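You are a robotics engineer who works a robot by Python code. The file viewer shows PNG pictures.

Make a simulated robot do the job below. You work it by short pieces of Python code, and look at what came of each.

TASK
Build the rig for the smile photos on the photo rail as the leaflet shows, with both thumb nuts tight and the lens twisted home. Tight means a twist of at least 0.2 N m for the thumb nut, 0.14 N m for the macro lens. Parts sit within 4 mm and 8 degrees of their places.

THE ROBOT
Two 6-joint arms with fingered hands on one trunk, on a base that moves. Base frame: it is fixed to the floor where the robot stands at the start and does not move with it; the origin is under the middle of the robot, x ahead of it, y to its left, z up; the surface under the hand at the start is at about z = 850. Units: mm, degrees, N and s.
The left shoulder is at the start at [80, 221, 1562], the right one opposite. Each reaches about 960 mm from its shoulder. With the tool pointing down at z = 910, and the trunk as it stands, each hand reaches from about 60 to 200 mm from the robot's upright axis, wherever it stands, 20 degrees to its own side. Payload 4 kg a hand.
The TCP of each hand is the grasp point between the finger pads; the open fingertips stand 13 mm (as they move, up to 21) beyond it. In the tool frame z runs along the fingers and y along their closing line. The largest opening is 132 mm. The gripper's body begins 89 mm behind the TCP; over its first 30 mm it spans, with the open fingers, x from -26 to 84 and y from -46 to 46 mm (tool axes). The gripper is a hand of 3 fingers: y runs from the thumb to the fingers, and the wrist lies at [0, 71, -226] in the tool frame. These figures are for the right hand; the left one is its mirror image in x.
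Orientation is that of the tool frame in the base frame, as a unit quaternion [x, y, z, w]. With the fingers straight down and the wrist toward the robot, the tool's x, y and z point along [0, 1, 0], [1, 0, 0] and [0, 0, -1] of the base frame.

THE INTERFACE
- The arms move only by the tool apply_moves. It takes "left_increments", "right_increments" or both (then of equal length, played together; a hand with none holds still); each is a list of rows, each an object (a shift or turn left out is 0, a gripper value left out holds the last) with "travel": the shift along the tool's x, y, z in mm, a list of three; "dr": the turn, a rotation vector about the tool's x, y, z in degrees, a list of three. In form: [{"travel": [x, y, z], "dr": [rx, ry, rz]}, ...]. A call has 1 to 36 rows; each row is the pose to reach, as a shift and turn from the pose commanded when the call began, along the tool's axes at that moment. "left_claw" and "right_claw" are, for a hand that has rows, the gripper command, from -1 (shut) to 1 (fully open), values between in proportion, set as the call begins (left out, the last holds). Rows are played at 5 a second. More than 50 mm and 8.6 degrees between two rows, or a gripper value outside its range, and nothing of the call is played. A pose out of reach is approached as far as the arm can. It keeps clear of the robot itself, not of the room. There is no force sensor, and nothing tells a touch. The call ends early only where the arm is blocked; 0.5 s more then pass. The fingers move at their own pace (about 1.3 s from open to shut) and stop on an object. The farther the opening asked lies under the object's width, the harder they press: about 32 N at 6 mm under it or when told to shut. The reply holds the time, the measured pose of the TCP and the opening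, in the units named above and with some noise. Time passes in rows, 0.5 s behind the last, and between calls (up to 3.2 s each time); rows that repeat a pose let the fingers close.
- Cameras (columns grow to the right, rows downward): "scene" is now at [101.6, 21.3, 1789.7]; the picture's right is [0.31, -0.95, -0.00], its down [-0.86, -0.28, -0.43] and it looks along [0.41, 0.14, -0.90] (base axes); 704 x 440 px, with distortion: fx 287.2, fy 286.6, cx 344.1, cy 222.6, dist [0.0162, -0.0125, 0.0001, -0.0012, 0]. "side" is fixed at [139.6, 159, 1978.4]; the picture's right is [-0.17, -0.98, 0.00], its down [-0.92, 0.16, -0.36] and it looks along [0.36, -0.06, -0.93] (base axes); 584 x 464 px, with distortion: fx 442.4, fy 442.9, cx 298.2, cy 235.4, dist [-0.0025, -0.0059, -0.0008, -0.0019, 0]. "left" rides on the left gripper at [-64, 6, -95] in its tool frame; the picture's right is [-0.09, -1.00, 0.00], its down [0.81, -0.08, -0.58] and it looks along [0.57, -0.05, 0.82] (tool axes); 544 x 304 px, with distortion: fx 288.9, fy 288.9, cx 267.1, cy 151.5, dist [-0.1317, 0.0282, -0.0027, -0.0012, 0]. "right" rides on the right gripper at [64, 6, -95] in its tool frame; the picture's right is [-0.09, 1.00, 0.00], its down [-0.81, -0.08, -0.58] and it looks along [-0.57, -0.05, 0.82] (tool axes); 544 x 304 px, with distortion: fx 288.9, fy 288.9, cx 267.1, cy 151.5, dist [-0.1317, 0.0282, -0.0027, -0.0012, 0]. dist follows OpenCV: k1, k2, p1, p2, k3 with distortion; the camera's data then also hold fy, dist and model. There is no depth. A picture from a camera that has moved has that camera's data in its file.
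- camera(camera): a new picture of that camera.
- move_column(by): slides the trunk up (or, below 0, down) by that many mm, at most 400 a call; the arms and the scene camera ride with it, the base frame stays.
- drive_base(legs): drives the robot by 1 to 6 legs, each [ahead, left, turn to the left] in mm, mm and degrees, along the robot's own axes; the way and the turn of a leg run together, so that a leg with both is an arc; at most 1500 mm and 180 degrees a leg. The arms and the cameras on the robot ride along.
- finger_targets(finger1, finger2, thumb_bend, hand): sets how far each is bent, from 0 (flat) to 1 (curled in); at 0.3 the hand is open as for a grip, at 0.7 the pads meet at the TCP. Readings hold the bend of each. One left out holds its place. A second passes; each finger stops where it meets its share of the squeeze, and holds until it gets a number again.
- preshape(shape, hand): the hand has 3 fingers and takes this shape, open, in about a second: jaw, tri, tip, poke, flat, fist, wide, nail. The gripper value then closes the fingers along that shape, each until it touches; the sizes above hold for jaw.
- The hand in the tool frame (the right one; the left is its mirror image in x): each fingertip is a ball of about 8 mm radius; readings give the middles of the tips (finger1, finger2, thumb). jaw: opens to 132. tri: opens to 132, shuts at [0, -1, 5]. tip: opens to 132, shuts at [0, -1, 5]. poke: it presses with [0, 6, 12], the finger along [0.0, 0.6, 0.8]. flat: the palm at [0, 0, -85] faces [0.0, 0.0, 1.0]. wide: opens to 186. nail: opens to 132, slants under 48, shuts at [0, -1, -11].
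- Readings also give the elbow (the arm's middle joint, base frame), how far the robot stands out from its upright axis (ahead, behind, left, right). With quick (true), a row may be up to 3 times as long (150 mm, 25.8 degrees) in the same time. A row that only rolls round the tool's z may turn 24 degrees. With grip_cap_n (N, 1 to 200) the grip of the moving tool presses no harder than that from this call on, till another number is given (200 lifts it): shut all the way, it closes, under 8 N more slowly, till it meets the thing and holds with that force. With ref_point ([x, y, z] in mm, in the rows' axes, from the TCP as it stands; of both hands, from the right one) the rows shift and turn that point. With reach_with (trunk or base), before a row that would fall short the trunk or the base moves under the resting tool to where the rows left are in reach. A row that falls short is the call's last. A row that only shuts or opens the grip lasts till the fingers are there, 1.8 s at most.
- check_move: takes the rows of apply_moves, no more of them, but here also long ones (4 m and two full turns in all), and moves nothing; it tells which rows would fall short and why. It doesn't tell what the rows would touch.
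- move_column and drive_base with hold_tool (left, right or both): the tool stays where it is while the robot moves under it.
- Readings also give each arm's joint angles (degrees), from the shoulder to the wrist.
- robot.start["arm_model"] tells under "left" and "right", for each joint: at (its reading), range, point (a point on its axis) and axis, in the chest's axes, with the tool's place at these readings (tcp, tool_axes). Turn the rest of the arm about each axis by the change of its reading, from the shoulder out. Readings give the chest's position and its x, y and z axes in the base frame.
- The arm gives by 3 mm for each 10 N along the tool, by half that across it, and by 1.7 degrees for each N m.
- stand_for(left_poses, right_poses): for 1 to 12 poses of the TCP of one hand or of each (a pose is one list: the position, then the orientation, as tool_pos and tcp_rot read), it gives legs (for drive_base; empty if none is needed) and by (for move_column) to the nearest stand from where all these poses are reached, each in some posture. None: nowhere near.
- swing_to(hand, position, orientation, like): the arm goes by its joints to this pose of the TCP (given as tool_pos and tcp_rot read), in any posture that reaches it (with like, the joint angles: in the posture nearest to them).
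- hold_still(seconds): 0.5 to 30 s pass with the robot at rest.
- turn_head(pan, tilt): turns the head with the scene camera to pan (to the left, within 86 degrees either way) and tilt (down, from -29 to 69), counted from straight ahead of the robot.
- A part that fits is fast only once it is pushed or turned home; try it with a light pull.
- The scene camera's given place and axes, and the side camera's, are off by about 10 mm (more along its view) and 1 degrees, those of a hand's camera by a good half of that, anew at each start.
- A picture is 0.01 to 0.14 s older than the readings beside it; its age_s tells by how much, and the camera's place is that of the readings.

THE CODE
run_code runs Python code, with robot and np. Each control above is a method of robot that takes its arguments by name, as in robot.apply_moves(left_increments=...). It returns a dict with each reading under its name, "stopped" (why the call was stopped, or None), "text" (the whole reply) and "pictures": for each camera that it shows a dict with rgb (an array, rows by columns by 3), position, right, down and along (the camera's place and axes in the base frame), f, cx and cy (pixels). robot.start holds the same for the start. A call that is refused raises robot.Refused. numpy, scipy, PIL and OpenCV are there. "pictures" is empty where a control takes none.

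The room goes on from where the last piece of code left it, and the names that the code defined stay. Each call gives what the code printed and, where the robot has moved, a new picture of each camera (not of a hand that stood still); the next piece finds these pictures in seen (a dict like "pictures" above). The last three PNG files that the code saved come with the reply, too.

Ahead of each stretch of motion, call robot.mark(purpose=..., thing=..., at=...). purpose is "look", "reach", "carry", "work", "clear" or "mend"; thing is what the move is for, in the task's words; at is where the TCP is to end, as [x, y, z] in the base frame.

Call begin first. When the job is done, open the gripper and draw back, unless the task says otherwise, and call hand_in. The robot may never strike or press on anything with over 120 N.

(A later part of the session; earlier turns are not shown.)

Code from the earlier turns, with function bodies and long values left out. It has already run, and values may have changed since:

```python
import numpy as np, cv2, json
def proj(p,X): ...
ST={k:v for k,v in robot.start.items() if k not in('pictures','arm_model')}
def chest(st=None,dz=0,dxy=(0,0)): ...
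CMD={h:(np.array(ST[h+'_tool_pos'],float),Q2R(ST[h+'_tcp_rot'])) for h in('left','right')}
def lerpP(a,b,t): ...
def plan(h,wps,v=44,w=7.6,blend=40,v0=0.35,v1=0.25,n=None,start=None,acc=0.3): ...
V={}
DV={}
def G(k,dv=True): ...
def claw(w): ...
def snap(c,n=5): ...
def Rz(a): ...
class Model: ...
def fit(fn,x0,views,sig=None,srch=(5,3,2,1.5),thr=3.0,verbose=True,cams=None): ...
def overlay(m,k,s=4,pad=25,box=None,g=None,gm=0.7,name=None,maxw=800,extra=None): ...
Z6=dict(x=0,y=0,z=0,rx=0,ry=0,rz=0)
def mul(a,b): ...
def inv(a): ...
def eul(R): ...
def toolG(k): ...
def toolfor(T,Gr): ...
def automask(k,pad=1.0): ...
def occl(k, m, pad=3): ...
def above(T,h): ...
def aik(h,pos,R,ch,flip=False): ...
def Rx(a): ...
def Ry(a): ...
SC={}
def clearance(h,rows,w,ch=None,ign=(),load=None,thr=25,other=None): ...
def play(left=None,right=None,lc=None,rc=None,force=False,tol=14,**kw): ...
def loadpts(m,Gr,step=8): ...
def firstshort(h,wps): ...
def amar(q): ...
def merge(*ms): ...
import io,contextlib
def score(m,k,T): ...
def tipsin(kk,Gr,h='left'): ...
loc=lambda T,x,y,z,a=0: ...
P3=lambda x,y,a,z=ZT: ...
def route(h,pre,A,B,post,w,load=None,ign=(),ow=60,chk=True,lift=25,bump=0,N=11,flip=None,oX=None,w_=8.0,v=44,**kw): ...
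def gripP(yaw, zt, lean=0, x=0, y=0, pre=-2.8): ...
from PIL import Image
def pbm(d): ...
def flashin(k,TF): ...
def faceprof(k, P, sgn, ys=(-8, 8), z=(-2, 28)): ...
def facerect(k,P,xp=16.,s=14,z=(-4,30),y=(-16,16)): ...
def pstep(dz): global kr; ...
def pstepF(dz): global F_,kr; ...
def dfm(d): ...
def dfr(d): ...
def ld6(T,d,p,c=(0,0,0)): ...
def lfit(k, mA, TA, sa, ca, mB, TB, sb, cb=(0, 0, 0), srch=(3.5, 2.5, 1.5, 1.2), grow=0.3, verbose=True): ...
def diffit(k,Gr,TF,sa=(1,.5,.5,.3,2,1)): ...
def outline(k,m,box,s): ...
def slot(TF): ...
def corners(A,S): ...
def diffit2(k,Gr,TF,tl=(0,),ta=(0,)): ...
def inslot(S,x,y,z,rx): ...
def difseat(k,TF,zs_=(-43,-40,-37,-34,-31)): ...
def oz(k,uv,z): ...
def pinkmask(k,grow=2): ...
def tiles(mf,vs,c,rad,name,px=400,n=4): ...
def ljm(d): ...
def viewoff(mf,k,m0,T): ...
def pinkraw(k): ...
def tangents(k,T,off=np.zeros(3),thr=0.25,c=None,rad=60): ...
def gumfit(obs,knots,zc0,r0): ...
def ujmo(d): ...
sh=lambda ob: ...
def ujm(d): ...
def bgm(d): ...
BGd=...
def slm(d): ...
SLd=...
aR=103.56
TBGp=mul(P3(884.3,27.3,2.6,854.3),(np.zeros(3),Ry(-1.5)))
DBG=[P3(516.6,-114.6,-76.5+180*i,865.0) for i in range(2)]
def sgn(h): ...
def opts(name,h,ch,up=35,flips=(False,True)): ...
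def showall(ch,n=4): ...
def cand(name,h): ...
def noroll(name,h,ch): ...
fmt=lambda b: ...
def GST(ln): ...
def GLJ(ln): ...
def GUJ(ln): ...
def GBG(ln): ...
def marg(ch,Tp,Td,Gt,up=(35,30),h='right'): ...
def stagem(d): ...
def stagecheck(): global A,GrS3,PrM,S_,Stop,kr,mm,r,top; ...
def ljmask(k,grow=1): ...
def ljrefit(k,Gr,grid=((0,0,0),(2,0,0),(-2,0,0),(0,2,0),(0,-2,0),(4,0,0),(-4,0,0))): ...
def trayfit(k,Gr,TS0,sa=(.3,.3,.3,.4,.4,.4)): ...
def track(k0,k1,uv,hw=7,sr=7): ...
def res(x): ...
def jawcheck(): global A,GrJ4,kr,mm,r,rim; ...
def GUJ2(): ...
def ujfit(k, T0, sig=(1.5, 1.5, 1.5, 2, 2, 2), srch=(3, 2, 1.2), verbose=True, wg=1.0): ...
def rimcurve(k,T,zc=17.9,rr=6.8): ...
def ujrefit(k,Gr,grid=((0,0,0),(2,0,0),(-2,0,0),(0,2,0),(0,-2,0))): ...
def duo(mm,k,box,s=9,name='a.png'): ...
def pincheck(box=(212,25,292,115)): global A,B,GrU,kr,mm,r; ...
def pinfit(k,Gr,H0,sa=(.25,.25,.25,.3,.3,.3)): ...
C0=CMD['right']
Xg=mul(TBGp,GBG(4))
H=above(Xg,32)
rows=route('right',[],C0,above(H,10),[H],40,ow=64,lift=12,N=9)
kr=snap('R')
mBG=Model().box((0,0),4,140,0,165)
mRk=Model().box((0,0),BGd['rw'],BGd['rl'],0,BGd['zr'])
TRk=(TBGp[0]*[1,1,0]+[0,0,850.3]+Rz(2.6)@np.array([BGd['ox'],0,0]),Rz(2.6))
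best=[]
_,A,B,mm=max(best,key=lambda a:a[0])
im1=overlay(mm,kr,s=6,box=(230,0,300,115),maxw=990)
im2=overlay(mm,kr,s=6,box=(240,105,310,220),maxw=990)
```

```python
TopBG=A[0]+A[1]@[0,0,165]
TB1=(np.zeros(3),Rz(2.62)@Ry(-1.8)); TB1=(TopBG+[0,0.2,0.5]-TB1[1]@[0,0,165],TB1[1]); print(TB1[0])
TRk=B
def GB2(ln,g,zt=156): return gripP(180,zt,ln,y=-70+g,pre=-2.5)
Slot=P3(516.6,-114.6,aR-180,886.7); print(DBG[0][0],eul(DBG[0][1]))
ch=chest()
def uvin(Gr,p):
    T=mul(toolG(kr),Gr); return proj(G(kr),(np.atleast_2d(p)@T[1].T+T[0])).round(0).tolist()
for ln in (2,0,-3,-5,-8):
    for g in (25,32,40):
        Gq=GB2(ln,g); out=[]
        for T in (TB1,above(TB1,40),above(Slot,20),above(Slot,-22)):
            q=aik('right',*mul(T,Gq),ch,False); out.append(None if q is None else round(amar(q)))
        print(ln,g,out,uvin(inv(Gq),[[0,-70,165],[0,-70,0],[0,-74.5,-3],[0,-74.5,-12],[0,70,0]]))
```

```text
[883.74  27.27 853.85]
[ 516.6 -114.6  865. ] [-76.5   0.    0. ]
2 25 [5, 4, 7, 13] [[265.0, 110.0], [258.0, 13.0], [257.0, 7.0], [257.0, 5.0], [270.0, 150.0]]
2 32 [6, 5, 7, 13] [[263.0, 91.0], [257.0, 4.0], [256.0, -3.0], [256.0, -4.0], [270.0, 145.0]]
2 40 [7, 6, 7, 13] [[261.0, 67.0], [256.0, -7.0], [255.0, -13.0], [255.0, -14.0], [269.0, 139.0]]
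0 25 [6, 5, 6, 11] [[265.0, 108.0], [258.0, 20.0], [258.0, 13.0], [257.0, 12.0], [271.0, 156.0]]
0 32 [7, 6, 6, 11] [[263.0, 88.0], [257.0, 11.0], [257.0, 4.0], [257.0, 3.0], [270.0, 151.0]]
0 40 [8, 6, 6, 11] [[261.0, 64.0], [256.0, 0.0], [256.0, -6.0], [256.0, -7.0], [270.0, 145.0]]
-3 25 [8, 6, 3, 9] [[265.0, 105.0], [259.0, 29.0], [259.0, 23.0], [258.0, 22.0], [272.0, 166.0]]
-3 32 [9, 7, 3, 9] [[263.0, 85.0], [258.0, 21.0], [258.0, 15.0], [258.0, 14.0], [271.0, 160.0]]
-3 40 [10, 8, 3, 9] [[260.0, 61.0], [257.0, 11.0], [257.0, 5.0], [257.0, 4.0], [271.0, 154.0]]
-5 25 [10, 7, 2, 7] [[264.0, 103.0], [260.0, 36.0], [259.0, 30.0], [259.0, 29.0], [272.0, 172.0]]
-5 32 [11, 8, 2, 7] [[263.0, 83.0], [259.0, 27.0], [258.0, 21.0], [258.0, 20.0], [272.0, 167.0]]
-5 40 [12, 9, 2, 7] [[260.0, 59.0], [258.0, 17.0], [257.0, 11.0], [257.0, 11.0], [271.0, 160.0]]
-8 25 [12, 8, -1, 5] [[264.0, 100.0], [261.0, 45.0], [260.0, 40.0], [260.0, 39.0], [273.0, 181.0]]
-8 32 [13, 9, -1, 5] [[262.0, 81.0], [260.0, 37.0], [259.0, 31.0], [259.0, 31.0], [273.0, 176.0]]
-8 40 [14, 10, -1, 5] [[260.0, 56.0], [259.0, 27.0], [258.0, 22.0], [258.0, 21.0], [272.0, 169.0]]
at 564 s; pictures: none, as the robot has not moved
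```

```python
Gq=GB2(-3,28); Xd=mul(TB1,Gq); err=toolG(kr)[0]-CMD['right'][0]; Xg=(Xd[0]-0.85*err,Xd[1]@toolG(kr)[1].T@CMD['right'][1]); print(Xg[0],eul(Xg[1]))
rows=plan('right',[above(Xg,12),Xg],v=16,w=3,blend=10,v0=0.4,v1=0.25)
clearance('right',rows,39); print(firstshort('right',rows))
robot.mark(purpose='reach',thing='background card',at=[float(v) for v in Xd[0]])
play(right=rows,rc=claw(30))
kr=snap('R'); automask(kr,0.3)
overlay(merge(mBG.moved(*TB1),mRk.moved(*TRk)),kr,s=3.2,box=(160,0,400,304),name='a.png',maxw=990);
```

```text
[ 882.62  -16.16 1013.15] [-87.19  -3.1  179.11]
  right clear: backwall 15 (fing@4), bg 17 (tip@3)
(None, '')
t 566.8
 right pos [ 882.4  -13.9 1016.8] err [-0.22  2.26  3.65] rot err [-0.13  0.15  0.04] psi -177.2 w 29.6 q [  11.   37.   49.  -13.  -48. -164.]
R210 tool [ 881.64  -13.82 1016.33] -cmd [-0.98  2.35  3.19] [-0.26  0.11  0.01]
at 567 s; pictures: scene, right, side, a.png
```

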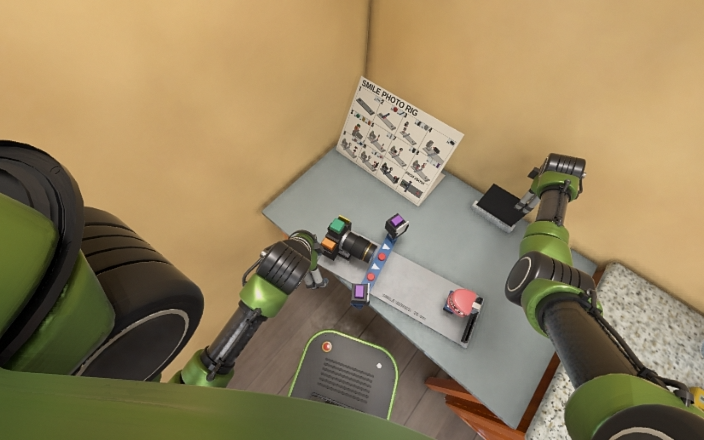

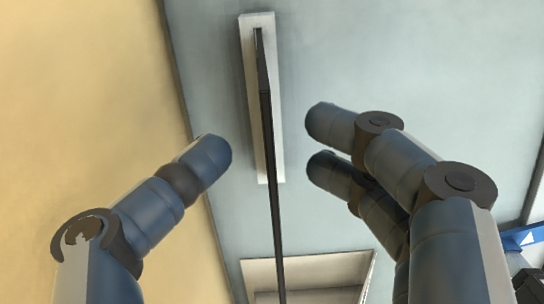

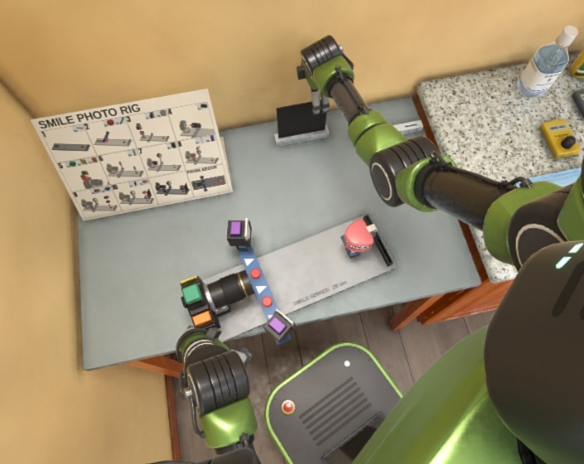

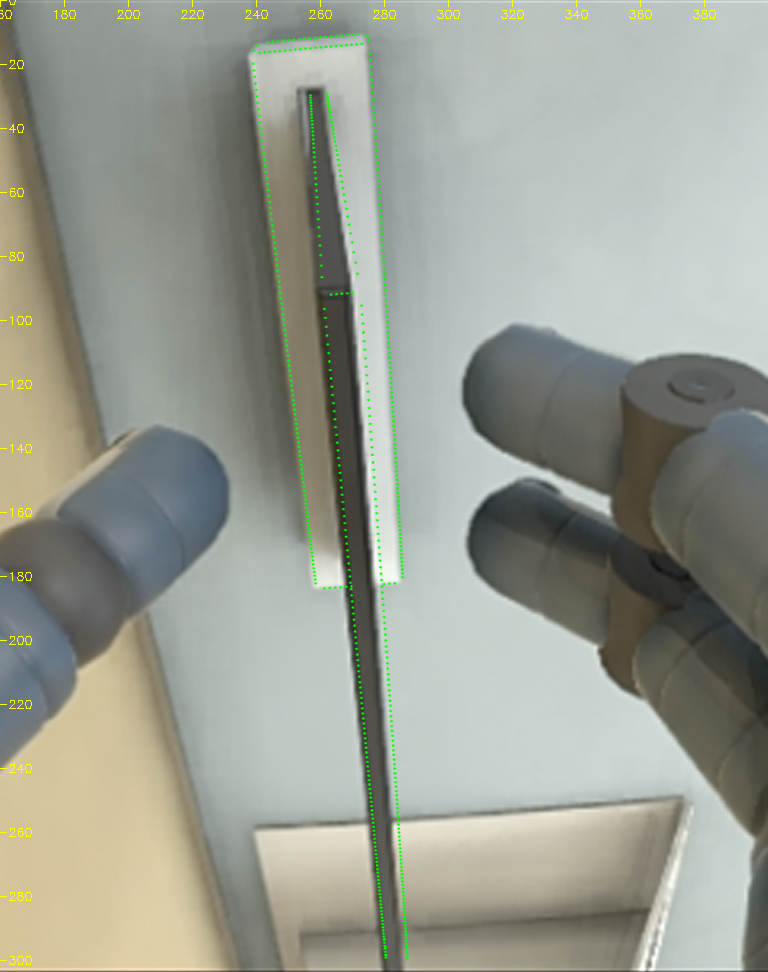

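```python
kB=['R209',kr]
x0=dict(x=0.8,y=0.,rz=0.,ln=-1.6,t=4.,w=140.,h=169.,rw=BGd['rw'],rl=BGd['rl'],zr=BGd['zr'],cx=0.,cy=0.,crz=0.,vx=0.,vy=0.,vz=0.,vrz=0.,vrx=0.,vry=0.)
sg=dict(x=2,y=2,rz=.5,ln=1,t=.3,w=2,h=2,rw=1,rl=2,zr=.5,cx=1,cy=.5,crz=.4,vx=1,vy=1,vz=1,vrz=.2,vrx=.15,vry=.15)
def bgpose(d,k):
    T=P3(883.3+d['x'],27+d['y'],2.65+d['rz'],850.3)
    if k=='R209': Q=(np.array([880,27,1050.]),np.eye(3)); D=mul(mul(Q,(np.array([d['vx'],d['vy'],d['vz']]),Rz(d['vrz'])@Rx(d['vrx'])@Ry(d['vry']))),inv(Q)); T=mul(D,T)
    return T,mul(T,(np.array([d['cx'],d['cy'],4.]),Rz(d['crz'])@Ry(d['ln'])))
def fnb(d,k):
    T,C=bgpose(d,k); return merge(Model().box((0,0),d['rw'],d['rl'],0,d['zr']).moved(*T),Model().box((0,0),d['t'],d['w'],0,d['h']-4).moved(*C))
x0['vx']=-0.7
d=fit(fnb,x0,kB,sig=sg,srch=(3,2,1.5,1.2))
Tr_,TB2=bgpose(d,kr); print(TB2[0],eul(TB2[1])); BG2=d
mBG=Model().box((0,0),d['t'],d['w'],0,d['h']-4)
print(tipsin(kr,mul(inv(toolG(kr)),TB2),'right'))
duo(fnb(d,kr),kr,(228,0,298,110),s=7)
```

```text
x=1.48(0.08) y=0.10(0.32) rz=0.02(0.09) ln=-1.80(0.08) t=3.84(0.06) w=139.43(0.87) h=168.45(0.87) rw=28.03(0.14) rl=160.53(0.61) zr=25.74(0.48) cx=-0.12(0.25) cy=0.00(0.46) crz=-0.07(0.10) vx=-0.93(0.08) vy=0.04(0.73) vz=-0.25(0.80) vrz=0.01(0.08) vrx=0.01(0.14) vry=0.00(0.06) | n {'R209': (281, 281), 'R210': (365, 367)} med 0.11
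[884.66  27.1  854.3 ] [ 2.6 -1.8  0. ]
[[-22.8 -53.2 158.8]
 [-23.5 -28.5 157.6]
 [ 24.7 -41.2 157. ]]
at 567 s; pictures: a.png
```

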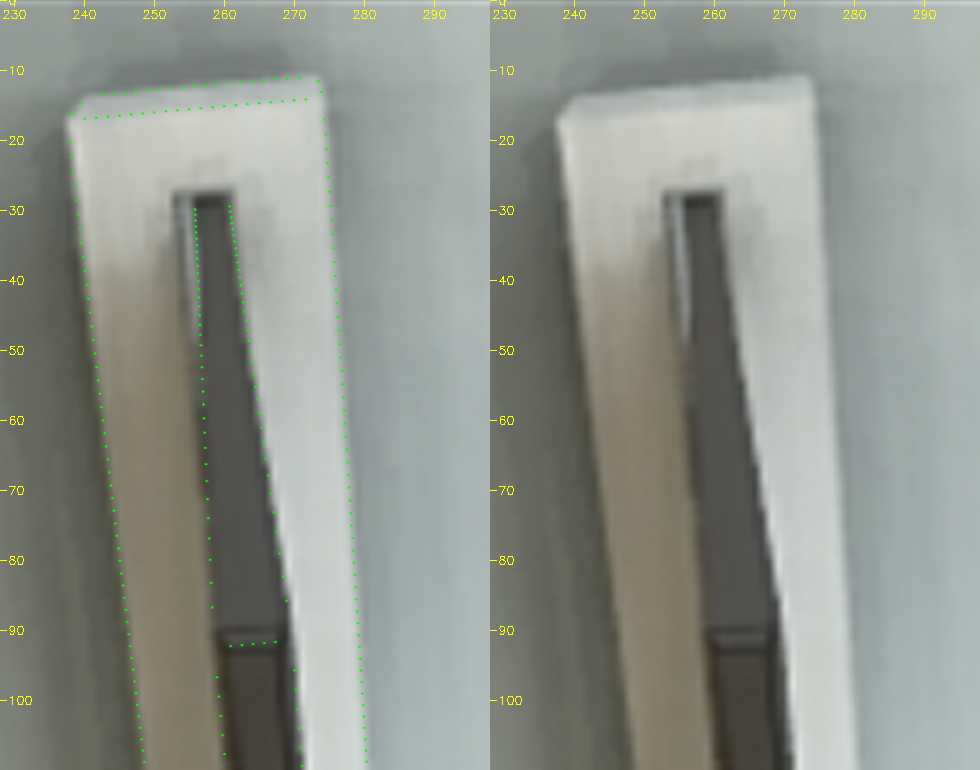

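```python
mBG=Model().box((0,0),3.85,140,0,164.7)
X1=above(CMD['right'],-2.2)
play(right=[X1]*4,rc=-1,grip_cap_n=25)
print(ST['right_fingertips'],ST['right_bend'])
kr=snap('R')
def bgrack(k,T0,R0):
    res=[]
    for dx in (0,-1,1):
        with contextlib.redirect_stdout(io.StringIO()) as f_: A,B,mm=lfit(k,mBG,loc(T0,dx,0,0),(2,1,1,.3,1.5,1),(0,-40,158),mRk,R0,(1.5,1.5,.7,.2,.2,.5),(0,0,26),srch=(2.5,1.5,1.2))
        res.append((score(mBG,k,A),A,B,mm,f_.getvalue()))
    s_,A,B,mm,t=max(res,key=lambda a:a[0]); print('%.2f'%s_,t.strip()); r=mul(inv(B),A); print('card',A[0],eul(A[1]),'rel rack',r[0],eul(r[1])); return A,B,mm
A,B,mm=bgrack(kr,TB2,Tr_); GrB=mul(inv(toolG(kr)),A); print(tipsin(kr,GrB,'right'))
duo(mm,kr,(218,0,318,190),s=4.2)
```

```text
t 568.1
 right pos [ 881.7  -14.2 1013. ] err [-0.92  1.96  2.05] rot err [-0.2   0.07  0.21] psi -177.0 w 0.0 q [  11.   37.   48.  -13.  -48. -164.]
[[12.0, 7.6, 5.8], [-12.1, 8.4, 5.6], [-0.5, -11.2, 4.8]] [0.7, 0.7, 0.7]
R211 tool [ 881.81  -14.   1013.13] -cmd [-0.81  2.16  2.19] [-0.15  0.07  0.05]
0.89 ax=0.35(0.05) ay=-0.05(0.36) az=-0.09(0.83) arx=-0.03(0.29) ary=0.44(0.07) arz=0.03(0.05) bx=0.05(0.13) by=0.52(0.18) bz=-0.11(0.63) brx=-0.00(0.19) bry=0.00(0.20) brz=0.09(0.15) | n {'R211': (325, 325)} med 0.13
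card [884.8   26.96 854.19] [ 2.63 -1.37 -0.03] rel rack [-0.04 -0.66  4.  ] [-0.13 -1.37 -0.03]
[[ -8.8 -53.2 154.2]
 [ -9.7 -29.1 153.1]
 [  9.9 -40.6 153.7]]
at 568 s; pictures: scene, right, side, a.png
```

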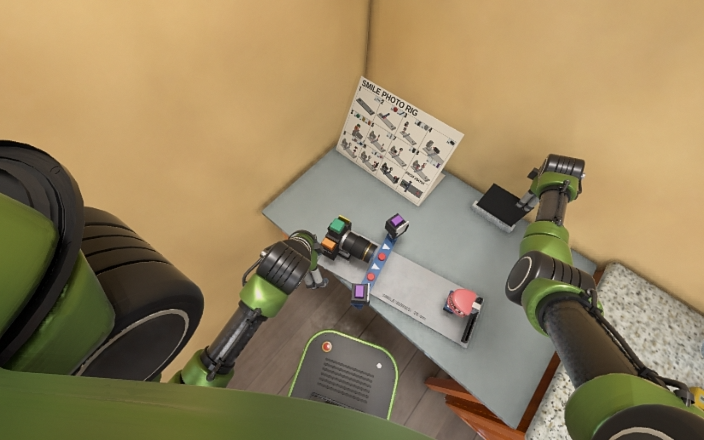

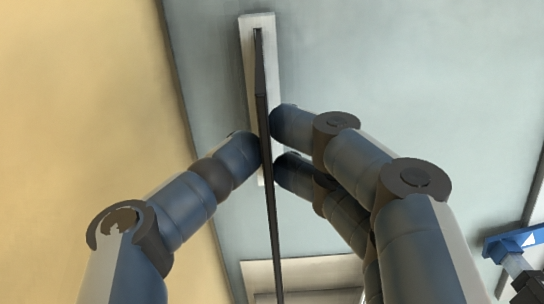

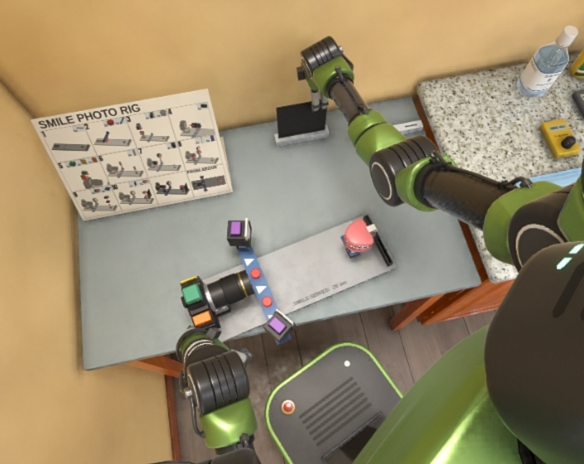

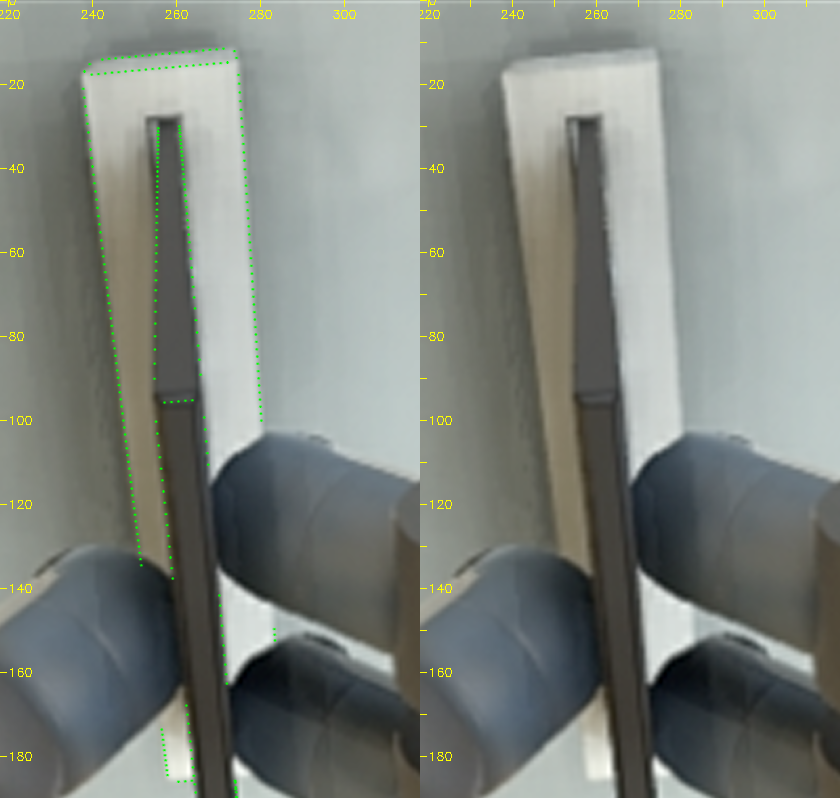

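```python
SC.pop('bg'); print(SC['bgslot'])
ldB=loadpts(mBG,GrB,step=10); ldB=np.vstack([ldB,np.array([[0,y,z] for y in range(-50,51,20) for z in range(20,160,20)],float)@GrB[1].T+GrB[0]])
def corner(S,x,y,z,rx,ry=0):
    # card pose with its near lower corner at (x, -70+y, z) of the slot's mouth, turned rx in its plane
    return mul(mul(S,(np.array([x,-70+y,z],float),Rx(rx)@Ry(ry))),(np.array([0,70.,0]),np.eye(3)))
C0=CMD['right']; Tn=mul(C0,GrB); up=Tn[1][:,2]
pre=[(C0[0]+up*s_,C0[1]) for s_ in (14,28)]
XB=toolfor(corner(Slot,5,2,13,3),GrB); print(XB[0],eul(XB[1]))
XA=(C0[0]+up*44,C0[1]); XB0=toolfor(corner(Slot,22,12,22,3),GrB)
rows=route('right',pre,XA,XB0,[XB],4,load=ldB,ow=64,lift=5,N=11,v=36,w_=7.0)
for r_ in rows: print(r_[0].round(1), mul(r_,GrB)[0].round(0), np.round(eul(mul(r_,GrB)[1]),1))
```

```text
('b', array([ 516.17, -114.48,  875.5 ]), array([[ 0.23,  0.97,  0.  ],
       [-0.97,  0.23,  0.  ],
       [ 0.  ,  0.  ,  1.  ]]), array([ 6.5, 74.5, 10.5]))
[ 471.6  -129.51 1059.99] [-166.12   -0.21  177.67]
  right 17 rows, min margin 7 at 1, max dq 10, end [   5.  -21.  129.  -40. -108.  -96.]
  tilt 3 [[882, -16, 1021], [838, -32, 1062], [742, -65, 1064], [645, -97, 1068], [548, -127, 1070], [477, -135, 1064]]
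  right clear: bgrack -12 (load@0), table 11 (load@0), bgslot 14 (load@16), backwall 17 (fing@0), hinge 28 (load@16), ARM 289 (upper/wrist@7)
   (None, '')
[ 882.4  -16.2 1021.1] [886.  25. 862.] [ 2.6 -1.4  0.1]
[ 881.9  -16.3 1039.8] [885.  25. 881.] [ 2.6 -1.4  0.1]
[ 868.9  -20.8 1058.1] [875.  21. 900.] [-0.2 -1.6  0.4]
[ 838.   -31.8 1061.9] [848.  11. 904.] [-6.8 -1.5  0.9]
[ 806.1  -43.  1061.8] [821.  -1. 904.] [-13.4  -1.3   1.2]
[ 774.   -54.  1062.7] [794. -13. 905.] [-19.9  -1.2   1.5]
[ 741.9  -64.9 1063.6] [766. -26. 906.] [-26.4  -1.2   1.7]
[ 709.8  -75.6 1064.8] [738. -39. 907.] [-32.8  -1.1   2. ]
[ 677.6  -86.3 1066.1] [710. -52. 909.] [-39.1  -1.    2.3]
[ 645.3  -96.8 1067.5] [682. -66. 911.] [-45.5  -1.    2.5]
[ 613.1 -107.2 1069.2] [653. -80. 912.] [-51.8  -0.9   2.7]
[ 580.7 -117.3 1070.5] [624. -94. 914.] [-58.1  -0.8   2.9]
[ 548.1 -126.6 1070.1] [ 594. -108.  914.] [-64.4  -0.6   3.1]
[ 515.4 -135.6 1069.3] [ 563. -121.  913.] [-70.7  -0.4   3.2]
[ 490.8 -141.9 1068.8] [ 539. -131.  912.] [-75.3  -0.1   3.1]
[ 477.  -135.1 1063.5] [ 525. -125.  907.] [-76.4   0.    3. ]
[ 471.6 -129.5 1060. ] [ 520. -119.  903.] [-76.4   0.    3. ]
at 568 s; pictures: scene, side
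```

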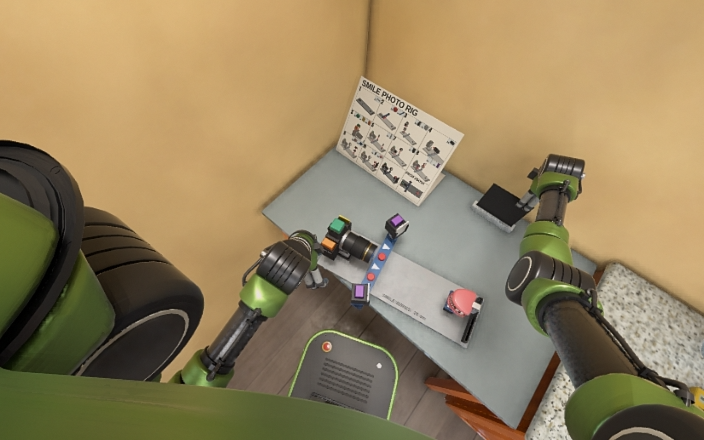

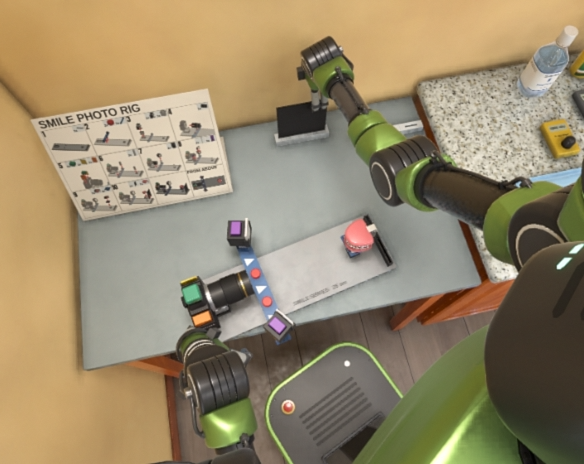

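```python
XA=(C0[0]+up*54,C0[1]); XB=toolfor(corner(Slot,5,2,14,3),GrB); XB0=toolfor(corner(Slot,22,12,25,3),GrB)
rows=route('right',[(C0[0]+up*40,C0[1])],XA,XB0,[XB],4,load=ldB,ow=64,lift=3,N=11,v=36,w_=7.0,ign=('bgrack',))
i0=[i for i,r_ in enumerate(rows) if (r_[0]-C0[0])@up>46][0]
rows=[(C0[0]+up*s_,C0[1]) for s_ in (5,15,27,39)]+rows[i0:]
for r_ in rows[:8]: print(r_[0].round(1), mul(r_,GrB)[0].round(0), np.round(eul(mul(r_,GrB)[1]),1))
print(firstshort('right',rows)); clearance('right',rows[3:],4,load=ldB)
```

```text
right 17 rows, min margin 6 at 1, max dq 10, end [   5.  -21.  129.  -40. -108.  -96.]
  tilt 3 [[882, -16, 1021], [843, -29, 1065], [745, -61, 1068], [647, -92, 1070], [548, -124, 1072], [477, -135, 1065]]
  right clear: table 11 (load@0), bgslot 15 (load@16), backwall 17 (fing@0), hinge 28 (load@16), ARM 289 (upper/wrist@7)
   (None, '')
[ 882.5  -16.2 1015.9] [886.  25. 857.] [ 2.6 -1.4  0.1]
[ 882.2  -16.2 1025.9] [885.  25. 867.] [ 2.6 -1.4  0.1]
[ 881.9  -16.2 1037.9] [885.  25. 879.] [ 2.6 -1.4  0.1]
[ 881.6  -16.3 1049.9] [885.  25. 891.] [ 2.6 -1.4  0.1]
[ 875.9  -18.1 1064.7] [880.  23. 906.] [ 1.5 -1.6  0.2]
[ 843.2  -28.9 1065.5] [853.  13. 907.] [-5.2 -1.8  0.6]
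[ 810.5  -39.6 1066.3] [825.   2. 908.] [-11.7  -1.7   0.9]
[ 777.7  -50.1 1067.2] [797. -10. 909.] [-18.3  -1.7   1.2]
(None, '')
  right clear: bgrack 15 (load@0), bgslot 15 (load@15), backwall 18 (fing@0)
at 568 s; pictures: scene, side
```

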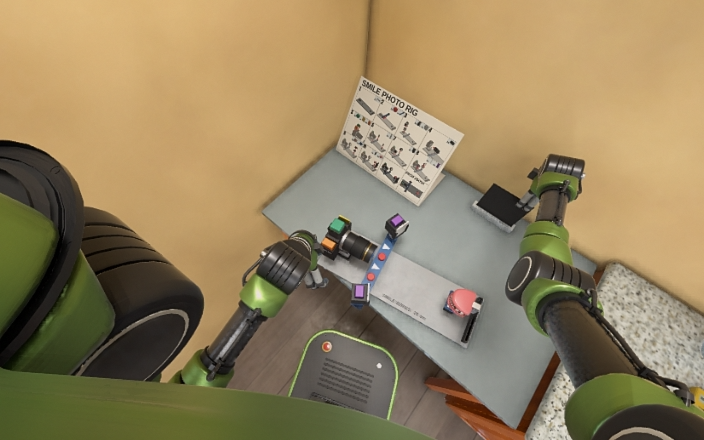

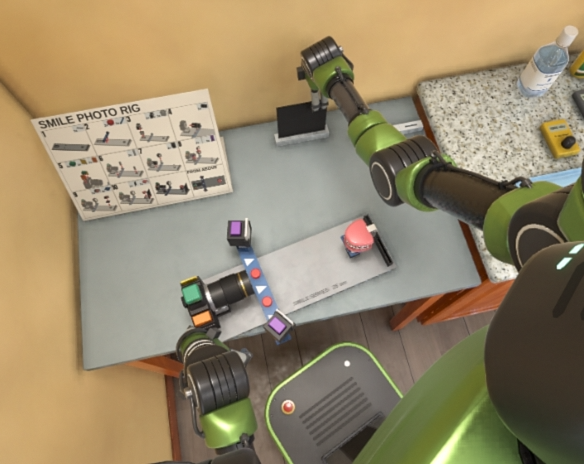

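```python
rows=rows[:5]+[lerpP(rows[4],rows[6],0.22),lerpP(rows[4],rows[6],0.56)]+rows[6:]
robot.mark(purpose='carry',thing='background card',at=[float(v) for v in toolfor(above(Slot,-22),GrB)[0]])
play(right=rows)
kr=snap('R'); automask(kr,0.3); print(ST['right_fingertips'])
mSL=slm(SLd); TSL=P3(516.6,-114.6,aR-180,850.9)
duo(merge(mBG.moved(*mul(toolG(kr),GrB)),mSL.moved(*TSL)),kr,(208,0,328,200),s=4)
```

```text
t 573.0
 right pos [ 470.7 -127.6 1063.5] err [-0.9   1.91  2.51] rot err [-0.19 -0.28 -0.21] psi 103.7 w 0.0 q [   4.  -22.  130.  -40. -109.  -96.]
R212 tool [ 470.51 -127.52 1063.55] -cmd [-1.09  1.98  2.56] [-0.24 -0.25 -0.13]
[[12.2, 5.7, 5.4], [-12.7, 7.3, 5.1], [0.1, -7.7, 4.4]]
at 573 s; pictures: scene, right, side, a.png
```

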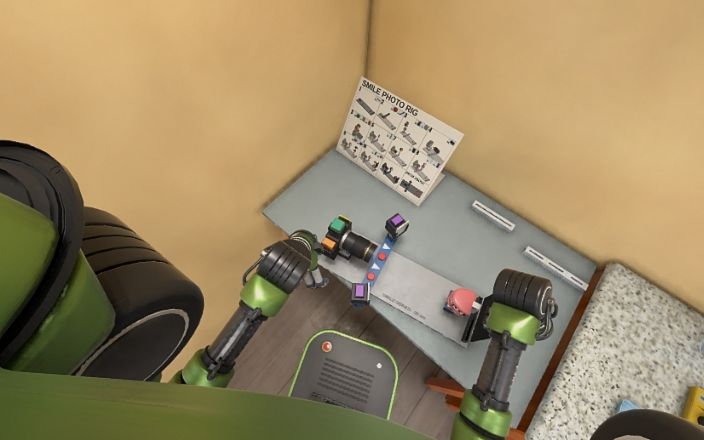

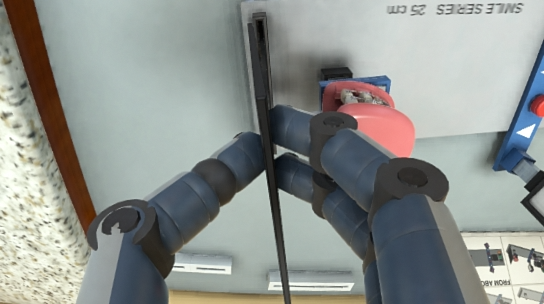

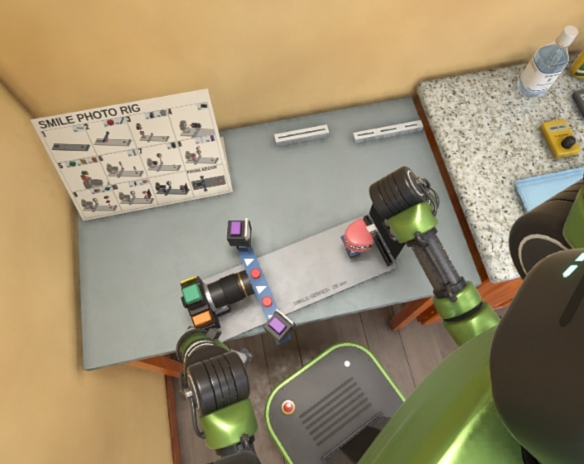

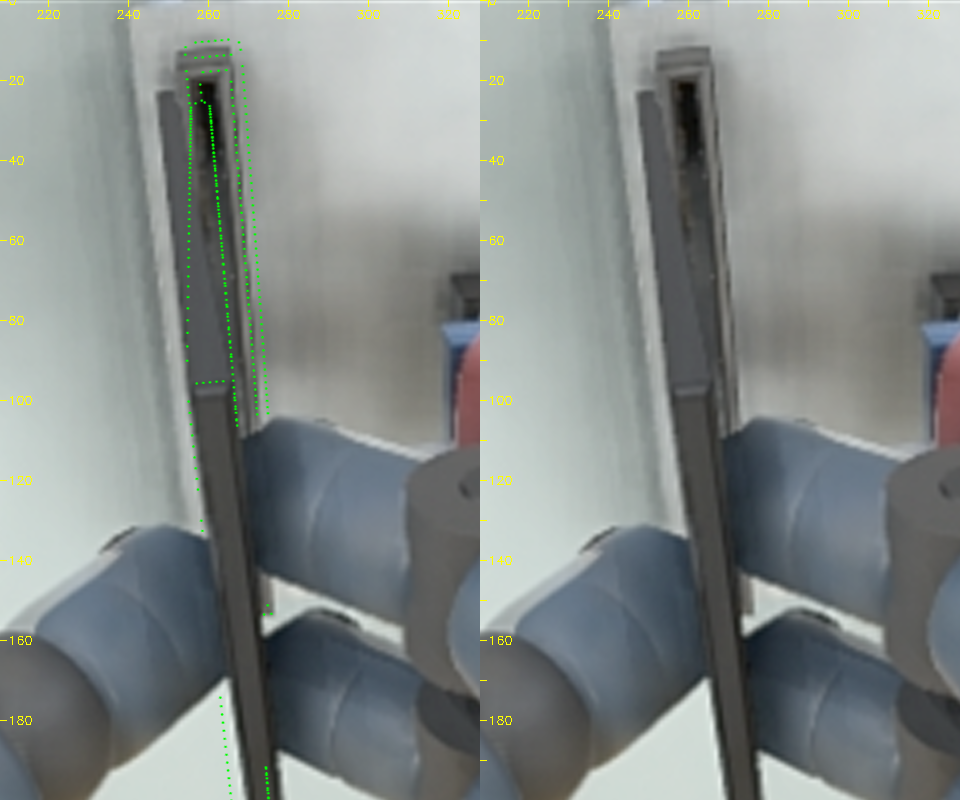

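```python
def cardfit(k,Gr,grid=((0,0),),sa=(1.5,1.,1.,1.5,2,1.5),verbose=True):
    kb=k+'h'; V[kb]=V[k]; DV[kb]=DV.get(k,np.zeros(6)); automask(kb,0.3); res=[]; c=np.array([0,-41,154.]); far=(np.array([0,0,-5000.]),np.eye(3))
    for rx,ry in grid:
        T0=mul(mul(toolG(k),Gr),mul((c,Rx(rx)@Ry(ry)),(-c,np.eye(3))))
        fn=lambda d:mBG.moved(*ld6(T0,d,'a',c))
        with contextlib.redirect_stdout(io.StringIO()) as f_: d=fit(fn,{'a'+n:0. for n in Z6},[kb],sig={'a'+n:sa[i] for i,n in enumerate(Z6)},srch=(3,2,1.5,1.2))
        T1=ld6(T0,d,'a',c); res.append((score(mBG,kb,T1),T1,f_.getvalue()))
    if verbose:
        for s_,T1,t in res: print('%.2f'%s_,(T1[0]+T1[1]@[0,-70,0]).round(2),eul(T1[1]))
    s_,T1,t=max(res,key=lambda a:a[0]); print(t.strip()); return mul(inv(toolG(k)),T1)
GrB1=cardfit(kr,GrB,grid=((-1,-2),(-1,-2.5),(-1,-3),(-0.5,-2.5),(-1.5,-2.5),(1,-2.5),(-1,2.5)))
dG=mul(inv(GrB),GrB1); print(dG[0],eul(dG[1])); print(tipsin(kr,GrB1,'right'))
duo(mBG.moved(*mul(toolG(kr),GrB1)),kr,(232,5,292,115),s=7)
```

```text
0.48 [ 448.24 -141.92  903.93] [-76.58  -2.74   1.48]
0.48 [ 449.7  -141.57  903.79] [-76.61  -2.74   1.98]
0.48 [ 449.7  -141.58  903.8 ] [-76.6   -2.74   1.98]
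0.48 [ 449.77 -141.55  903.82] [-76.62  -2.73   2.01]
0.49 [ 449.64 -141.57  904.07] [-76.6   -2.74   1.78]
0.48 [ 450.02 -141.5   903.6 ] [-76.61  -2.74   2.27]
0.44 [ 451.82 -127.78  903.22] [-76.7    1.74   3.7 ]
ax=0.35(0.07) ay=0.50(0.38) az=0.12(0.90) arx=0.09(0.29) ary=0.06(0.06) arz=0.04(0.07) | n {'R212h': (189, 262)} med 0.25
[ 6.89 -3.29 -0.7 ] [ 0.1  -2.44 -1.41]
[[ -7.3 -53.9 154.4]
 [ -9.  -29.  154. ]
 [  6.1 -41.7 153.9]]
at 573 s; pictures: a.png
```

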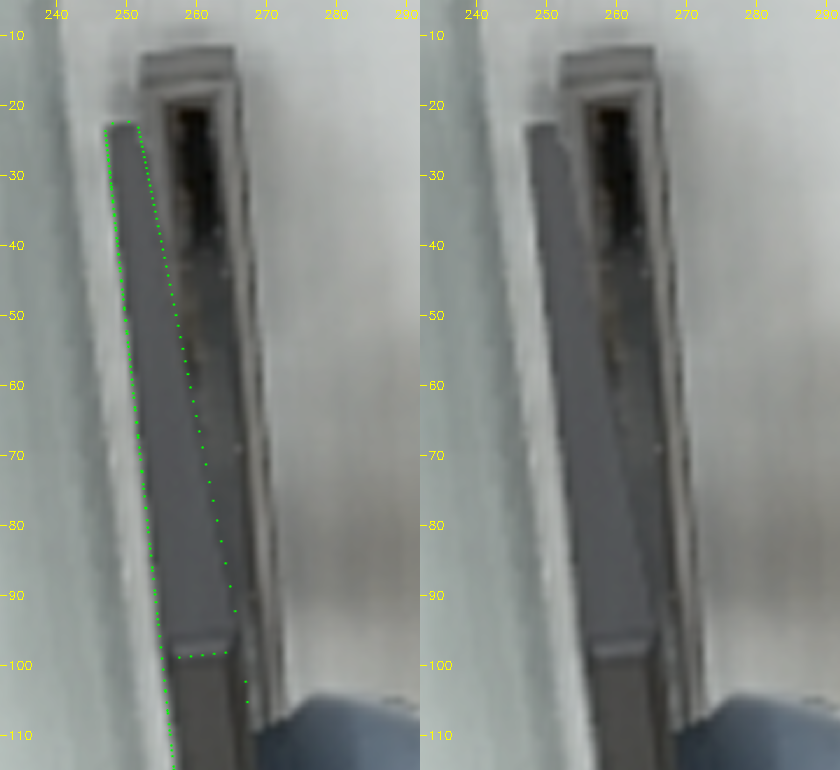

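```python
GrB=lerpP(GrB1,GrB1,0)
def slotfit(k,Gr,T0,grid=((0,0),(1.5,0),(-1.5,0),(1.5,1.5),(0,1.5),(-1.5,1.5),(0,-1.5))):
    automask(k,0.3); A=mul(toolG(k),Gr); occl(k,mBG.moved(*A)); res=[]
    for dx,dy in grid:
        T=loc(T0,dx,dy,0); fn=lambda d:mSL.moved(*ld6(T,d,'b',(0,-70,36)))
        with contextlib.redirect_stdout(io.StringIO()) as f_: d=fit(fn,{'b'+n:0. for n in Z6},[k],sig=dict(bx=2,by=2,bz=.6,brx=.15,bry=.15,brz=.25),srch=(2,1.5,1.0))
        T1=ld6(T,d,'b',(0,-70,36)); res.append((score(mSL,k,T1),T1,f_.getvalue()))
    res.sort(key=lambda a:-a[0]); print([(round(float(s_),2),T[0].round(1).tolist()) for s_,T,t in res]); s_,T1,t=res[0]; print(t.strip())
    S=mul(T1,(np.array([0,0,SLd['sz']]),np.eye(3))); r=mul(inv(S),A); cn=r[0]+r[1]@[0,-70,0]; cf=r[0]+r[1]@[0,70,0]
    print('slot',S[0],eul(S[1]),'| near corner',(cn+[0,70,0]).round(2),'far corner',(cf-[0,70,0]).round(2),eul(r[1])); return A,S,merge(mBG.moved(*A),mSL.moved(*T1)),r
A,S,mm,r=slotfit(kr,GrB,TSL)
duo(mm,kr,(236,4,286,74),s=11)
```

```text
[(0.86, [518.0, -116.3, 850.9]), (0.86, [517.9, -116.3, 850.9]), (0.51, [514.7, -114.1, 850.9]), (0.51, [517.2, -113.4, 850.9]), (0.51, [517.2, -113.5, 850.9]), (0.5, [517.3, -113.4, 850.9]), (0.49, [517.7, -113.3, 850.9])]
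bx=0.51(0.19) by=-0.56(0.31) bz=-0.01(0.60) brx=0.01(0.15) bry=-0.00(0.15) brz=0.05(0.21) | n {'R212': (66, 67)} med 0.18
slot [ 517.98 -116.28  887.34] [-76.39  -0.     0.01] | near corner [ 8.51 -2.37 16.74] far corner [ 8.8  -2.44 21.06] [-0.21 -2.74  1.77]
at 573 s; pictures: a.png
```

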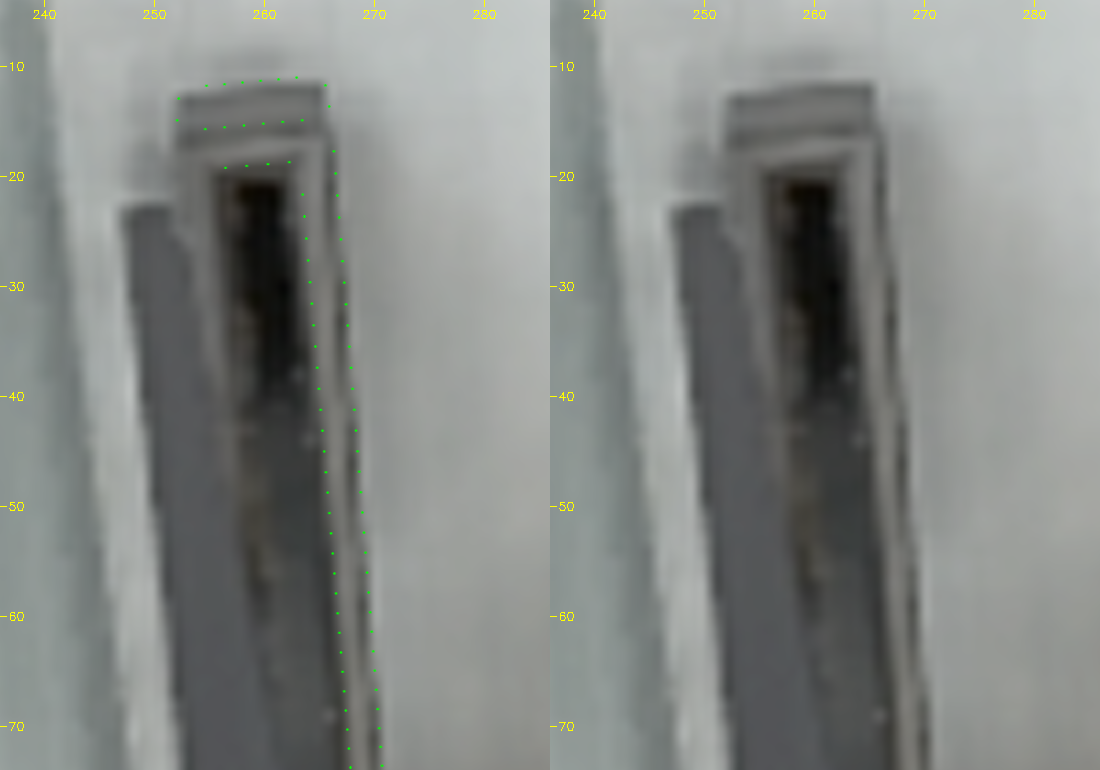

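```python
def tocorner(A,S,x,y,z,rx): return mul(mul(corner(S,x,y,z,rx),inv(A)),CMD['right'])
X1=tocorner(A,S,0.3,2.5,3.8,2.5); print(X1[0]-CMD['right'][0],eul(X1[1]))
rows=plan('right',[X1],v=5,w=1.2,v0=0.6,v1=0.4); print(len(rows))
play(right=rows)
def bgcheck(box=(236,4,286,74),grid=((0,0),(0,-.4),(0,.4),(.5,0),(-.5,0))):
    global kr,GrB,A,S,mm,r,TSL
    kr=snap('R'); G1=cardfit(kr,GrB,grid=grid,sa=(1,.5,.4,.7,1,1)); dG=mul(inv(GrB),G1); print('inhand',dG[0],eul(dG[1])); GrB=G1
    A,S,mm,r=slotfit(kr,GrB,TSL); duo(mm,kr,box,s=11)
TSL=P3(517.5,-115.7,aR-180,850.9)
bgcheck()
```

```text
[  2.57   1.44 -12.51] [-165.91    0.55  174.94]
4
t 574.4
 right pos [ 472.8 -125.6 1049.9] err [-1.38  2.46  1.42] rot err [-0.15 -0.1   0.14] psi 104.3 w 0.0 q [   6.  -22.  128.  -36. -105.  -96.]
R213 tool [ 472.72 -124.95 1049.71] -cmd [-1.46  3.11  1.23] [-0.11 -0.03  0.13]
0.47 [ 451.34 -131.09  889.8 ] [-76.1    0.11   2.26]
0.48 [ 451.35 -131.1   889.8 ] [-76.09   0.1    2.26]
0.48 [ 451.37 -131.07  889.79] [-76.1    0.12   2.27]
0.48 [ 451.55 -131.05  889.78] [-76.09   0.1    2.34]
0.49 [ 449.8  -131.54  889.97] [-76.06   0.09   1.73]
ax=-0.08(0.06) ay=-0.19(0.28) az=-0.05(0.38) arx=-0.10(0.54) ary=-0.08(0.06) arz=0.07(0.08) | n {'R213h': (178, 268)} med 0.26
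inhand [ 0.09 -1.81 -0.47] [ 0.07 -0.08 -0.6 ]
[(0.89, [517.6, -115.8, 850.9]), (0.89, [517.7, -115.7, 850.9]), (0.89, [517.7, -115.8, 850.9]), (0.88, [518.1, -115.6, 850.9]), (0.88, [518.1, -115.7, 850.9]), (0.88, [518.1, -115.6, 850.9]), (0.87, [514.6, -116.5, 850.9])]
bx=-1.38(0.21) by=0.07(0.35) bz=0.01(0.60) brx=0.01(0.15) bry=0.00(0.15) brz=0.01(0.18) | n {'R213': (56, 56)} med 0.13
slot [ 517.59 -115.79  887.35] [-76.43   0.     0.01] | near corner [-0.59  0.41  2.62] far corner [-1.5   0.34  6.84] [0.37 0.08 1.72]
at 574 s; pictures: scene, right, side, a.png
```

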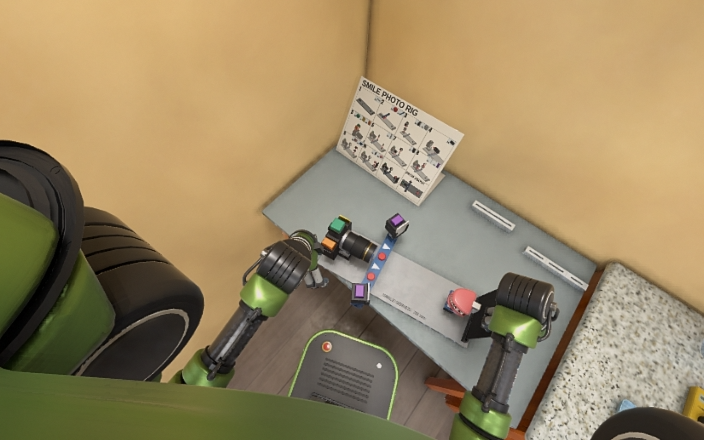

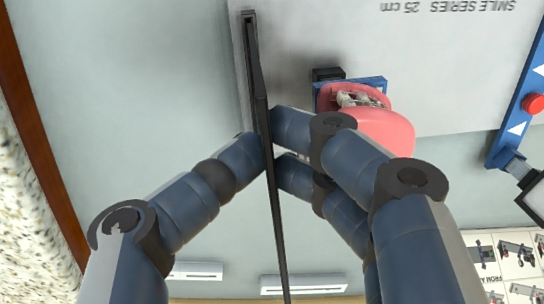

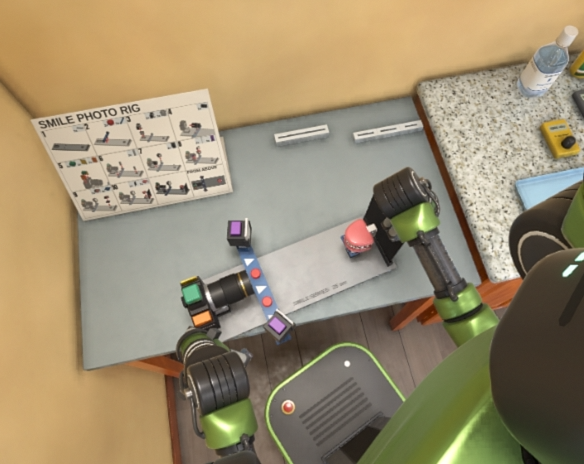

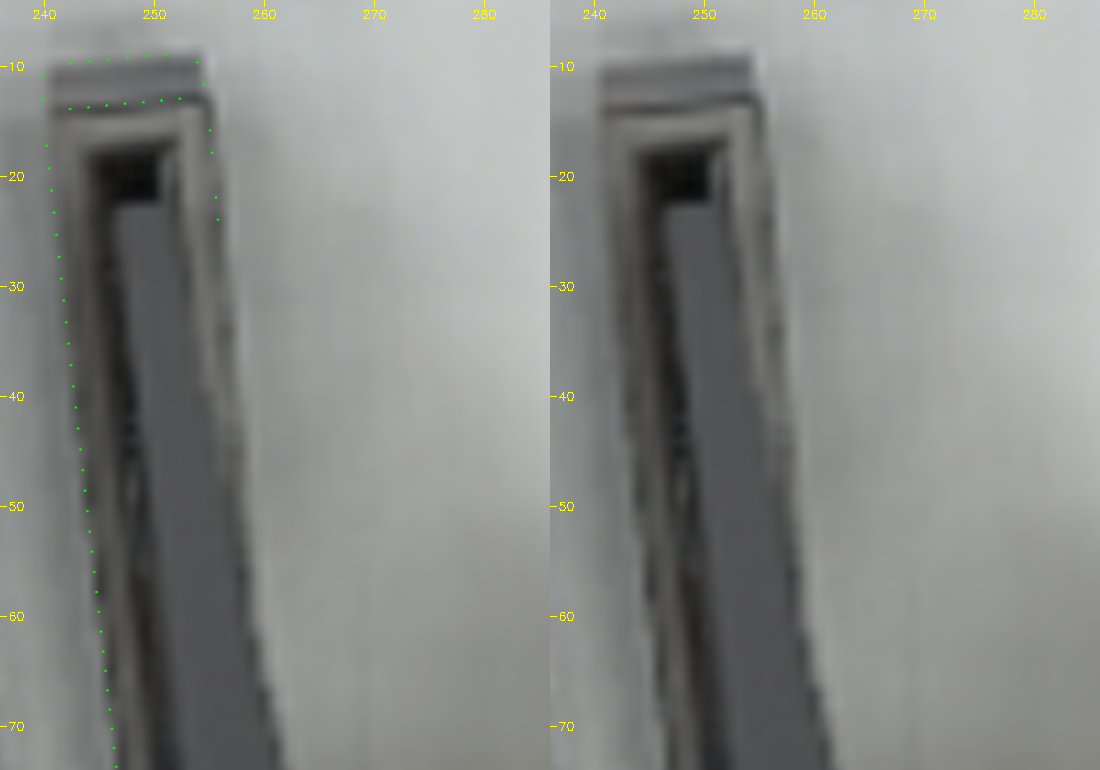

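```python
GrB=cardfit(kr,GrB1,grid=((0,0),),sa=(1,.3,.3,.3,1,1))
A,S,mm,r=slotfit(kr,GrB,TSL,grid=((0,0),(1.5,0)))
rows=[tocorner(A,S,*p) for p in ((-0.1,2.0,1.5,2.5),(-0.1,1.6,-1.0,2.6),(-0.1,0.8,-3.2,2.6),(-0.1,-0.1,-4.5,2.5))]
for r_ in rows: print((r_[0]-CMD['right'][0]).round(1))
play(right=rows)
def bgcheck(box=(228,4,278,74)):
    global kr,GrB,A,S,mm,r,TSL
    kr=snap('R'); G1=cardfit(kr,GrB,grid=((0,0),(0,-.5),(0,.5)),sa=(1,.4,.3,.4,1,1)); dG=mul(inv(GrB),G1); print('inhand',dG[0],eul(dG[1])); GrB=G1
    A,S,mm,r=slotfit(kr,GrB,TSL); automask(kr,0.3); duo(mm,kr,box,s=11)
bgcheck()
```

```text
0.48 [ 451.46 -131.07  889.79] [-76.09   0.1    2.3 ]
ax=-0.07(0.06) ay=-0.01(0.18) az=0.00(0.28) arx=-0.03(0.20) ary=-0.07(0.06) arz=0.04(0.07) | n {'R213h': (180, 263)} med 0.28
[(0.9, [517.4, -115.8, 850.9]), (0.87, [517.5, -115.8, 850.9])]
bx=-1.37(0.21) by=-0.09(0.31) bz=0.00(0.60) brx=0.01(0.15) bry=0.00(0.15) brz=0.02(0.18) | n {'R213': (59, 59)} med 0.14
slot [ 517.44 -115.83  887.35] [-76.42   0.     0.01] | near corner [-0.67  2.29  2.45] far corner [-1.47  2.17  8.05] [0.33 0.1  2.29]
[-0.7 -0.6 -0.9]
[-1.4 -0.8 -3.3]
[-2.2 -1.  -5.5]
[-2.8 -1.1 -6.9]
t 575.4
 right pos [ 468.9 -126.8 1043.6] err [-2.49  2.37  1.98] rot err [-0.4  -0.23 -0.12] psi 103.7 w 0.0 q [   6.  -23.  128.  -37. -104.  -94.]
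R214 tool [ 468.94 -126.4  1043.52] -cmd [-2.45  2.78  1.9 ] [-0.36 -0.11 -0.11]
0.48 [ 448.6  -132.9   883.48] [-76.04  -0.28   2.6 ]
0.43 [ 448.39 -134.8   883.59] [-76.22  -1.02   2.37]
0.41 [ 447.87 -132.73  883.57] [-76.87  -0.1    2.37]
ax=-0.50(0.07) ay=-0.01(0.20) az=-0.01(0.29) arx=0.07(0.23) ary=0.01(0.06) arz=0.62(0.07) | n {'R214h': (206, 262)} med 0.31
inhand [-0.96  0.17  0.03] [0.62 0.01 0.07]
[(0.91, [519.3, -115.7, 850.9]), (0.91, [519.3, -115.8, 850.9]), (0.91, [519.3, -115.8, 850.9]), (0.86, [516.2, -116.5, 850.9]), (0.85, [516.3, -116.5, 850.9]), (0.85, [516.3, -116.5, 850.9]), (0.85, [516.8, -116.4, 850.9])]
bx=-0.97(0.21) by=0.27(0.42) bz=0.01(0.60) brx=0.00(0.15) bry=0.00(0.15) brz=0.04(0.19) | n {'R214': (46, 46)} med 0.09
slot [ 519.33 -115.75  887.35] [-76.4   0.    0. ] | near corner [ 0.03 -2.78 -3.87] far corner [-0.87 -2.93  2.47] [ 0.36 -0.28  2.6 ]
at 575 s; pictures: scene, right, side, a.png
```

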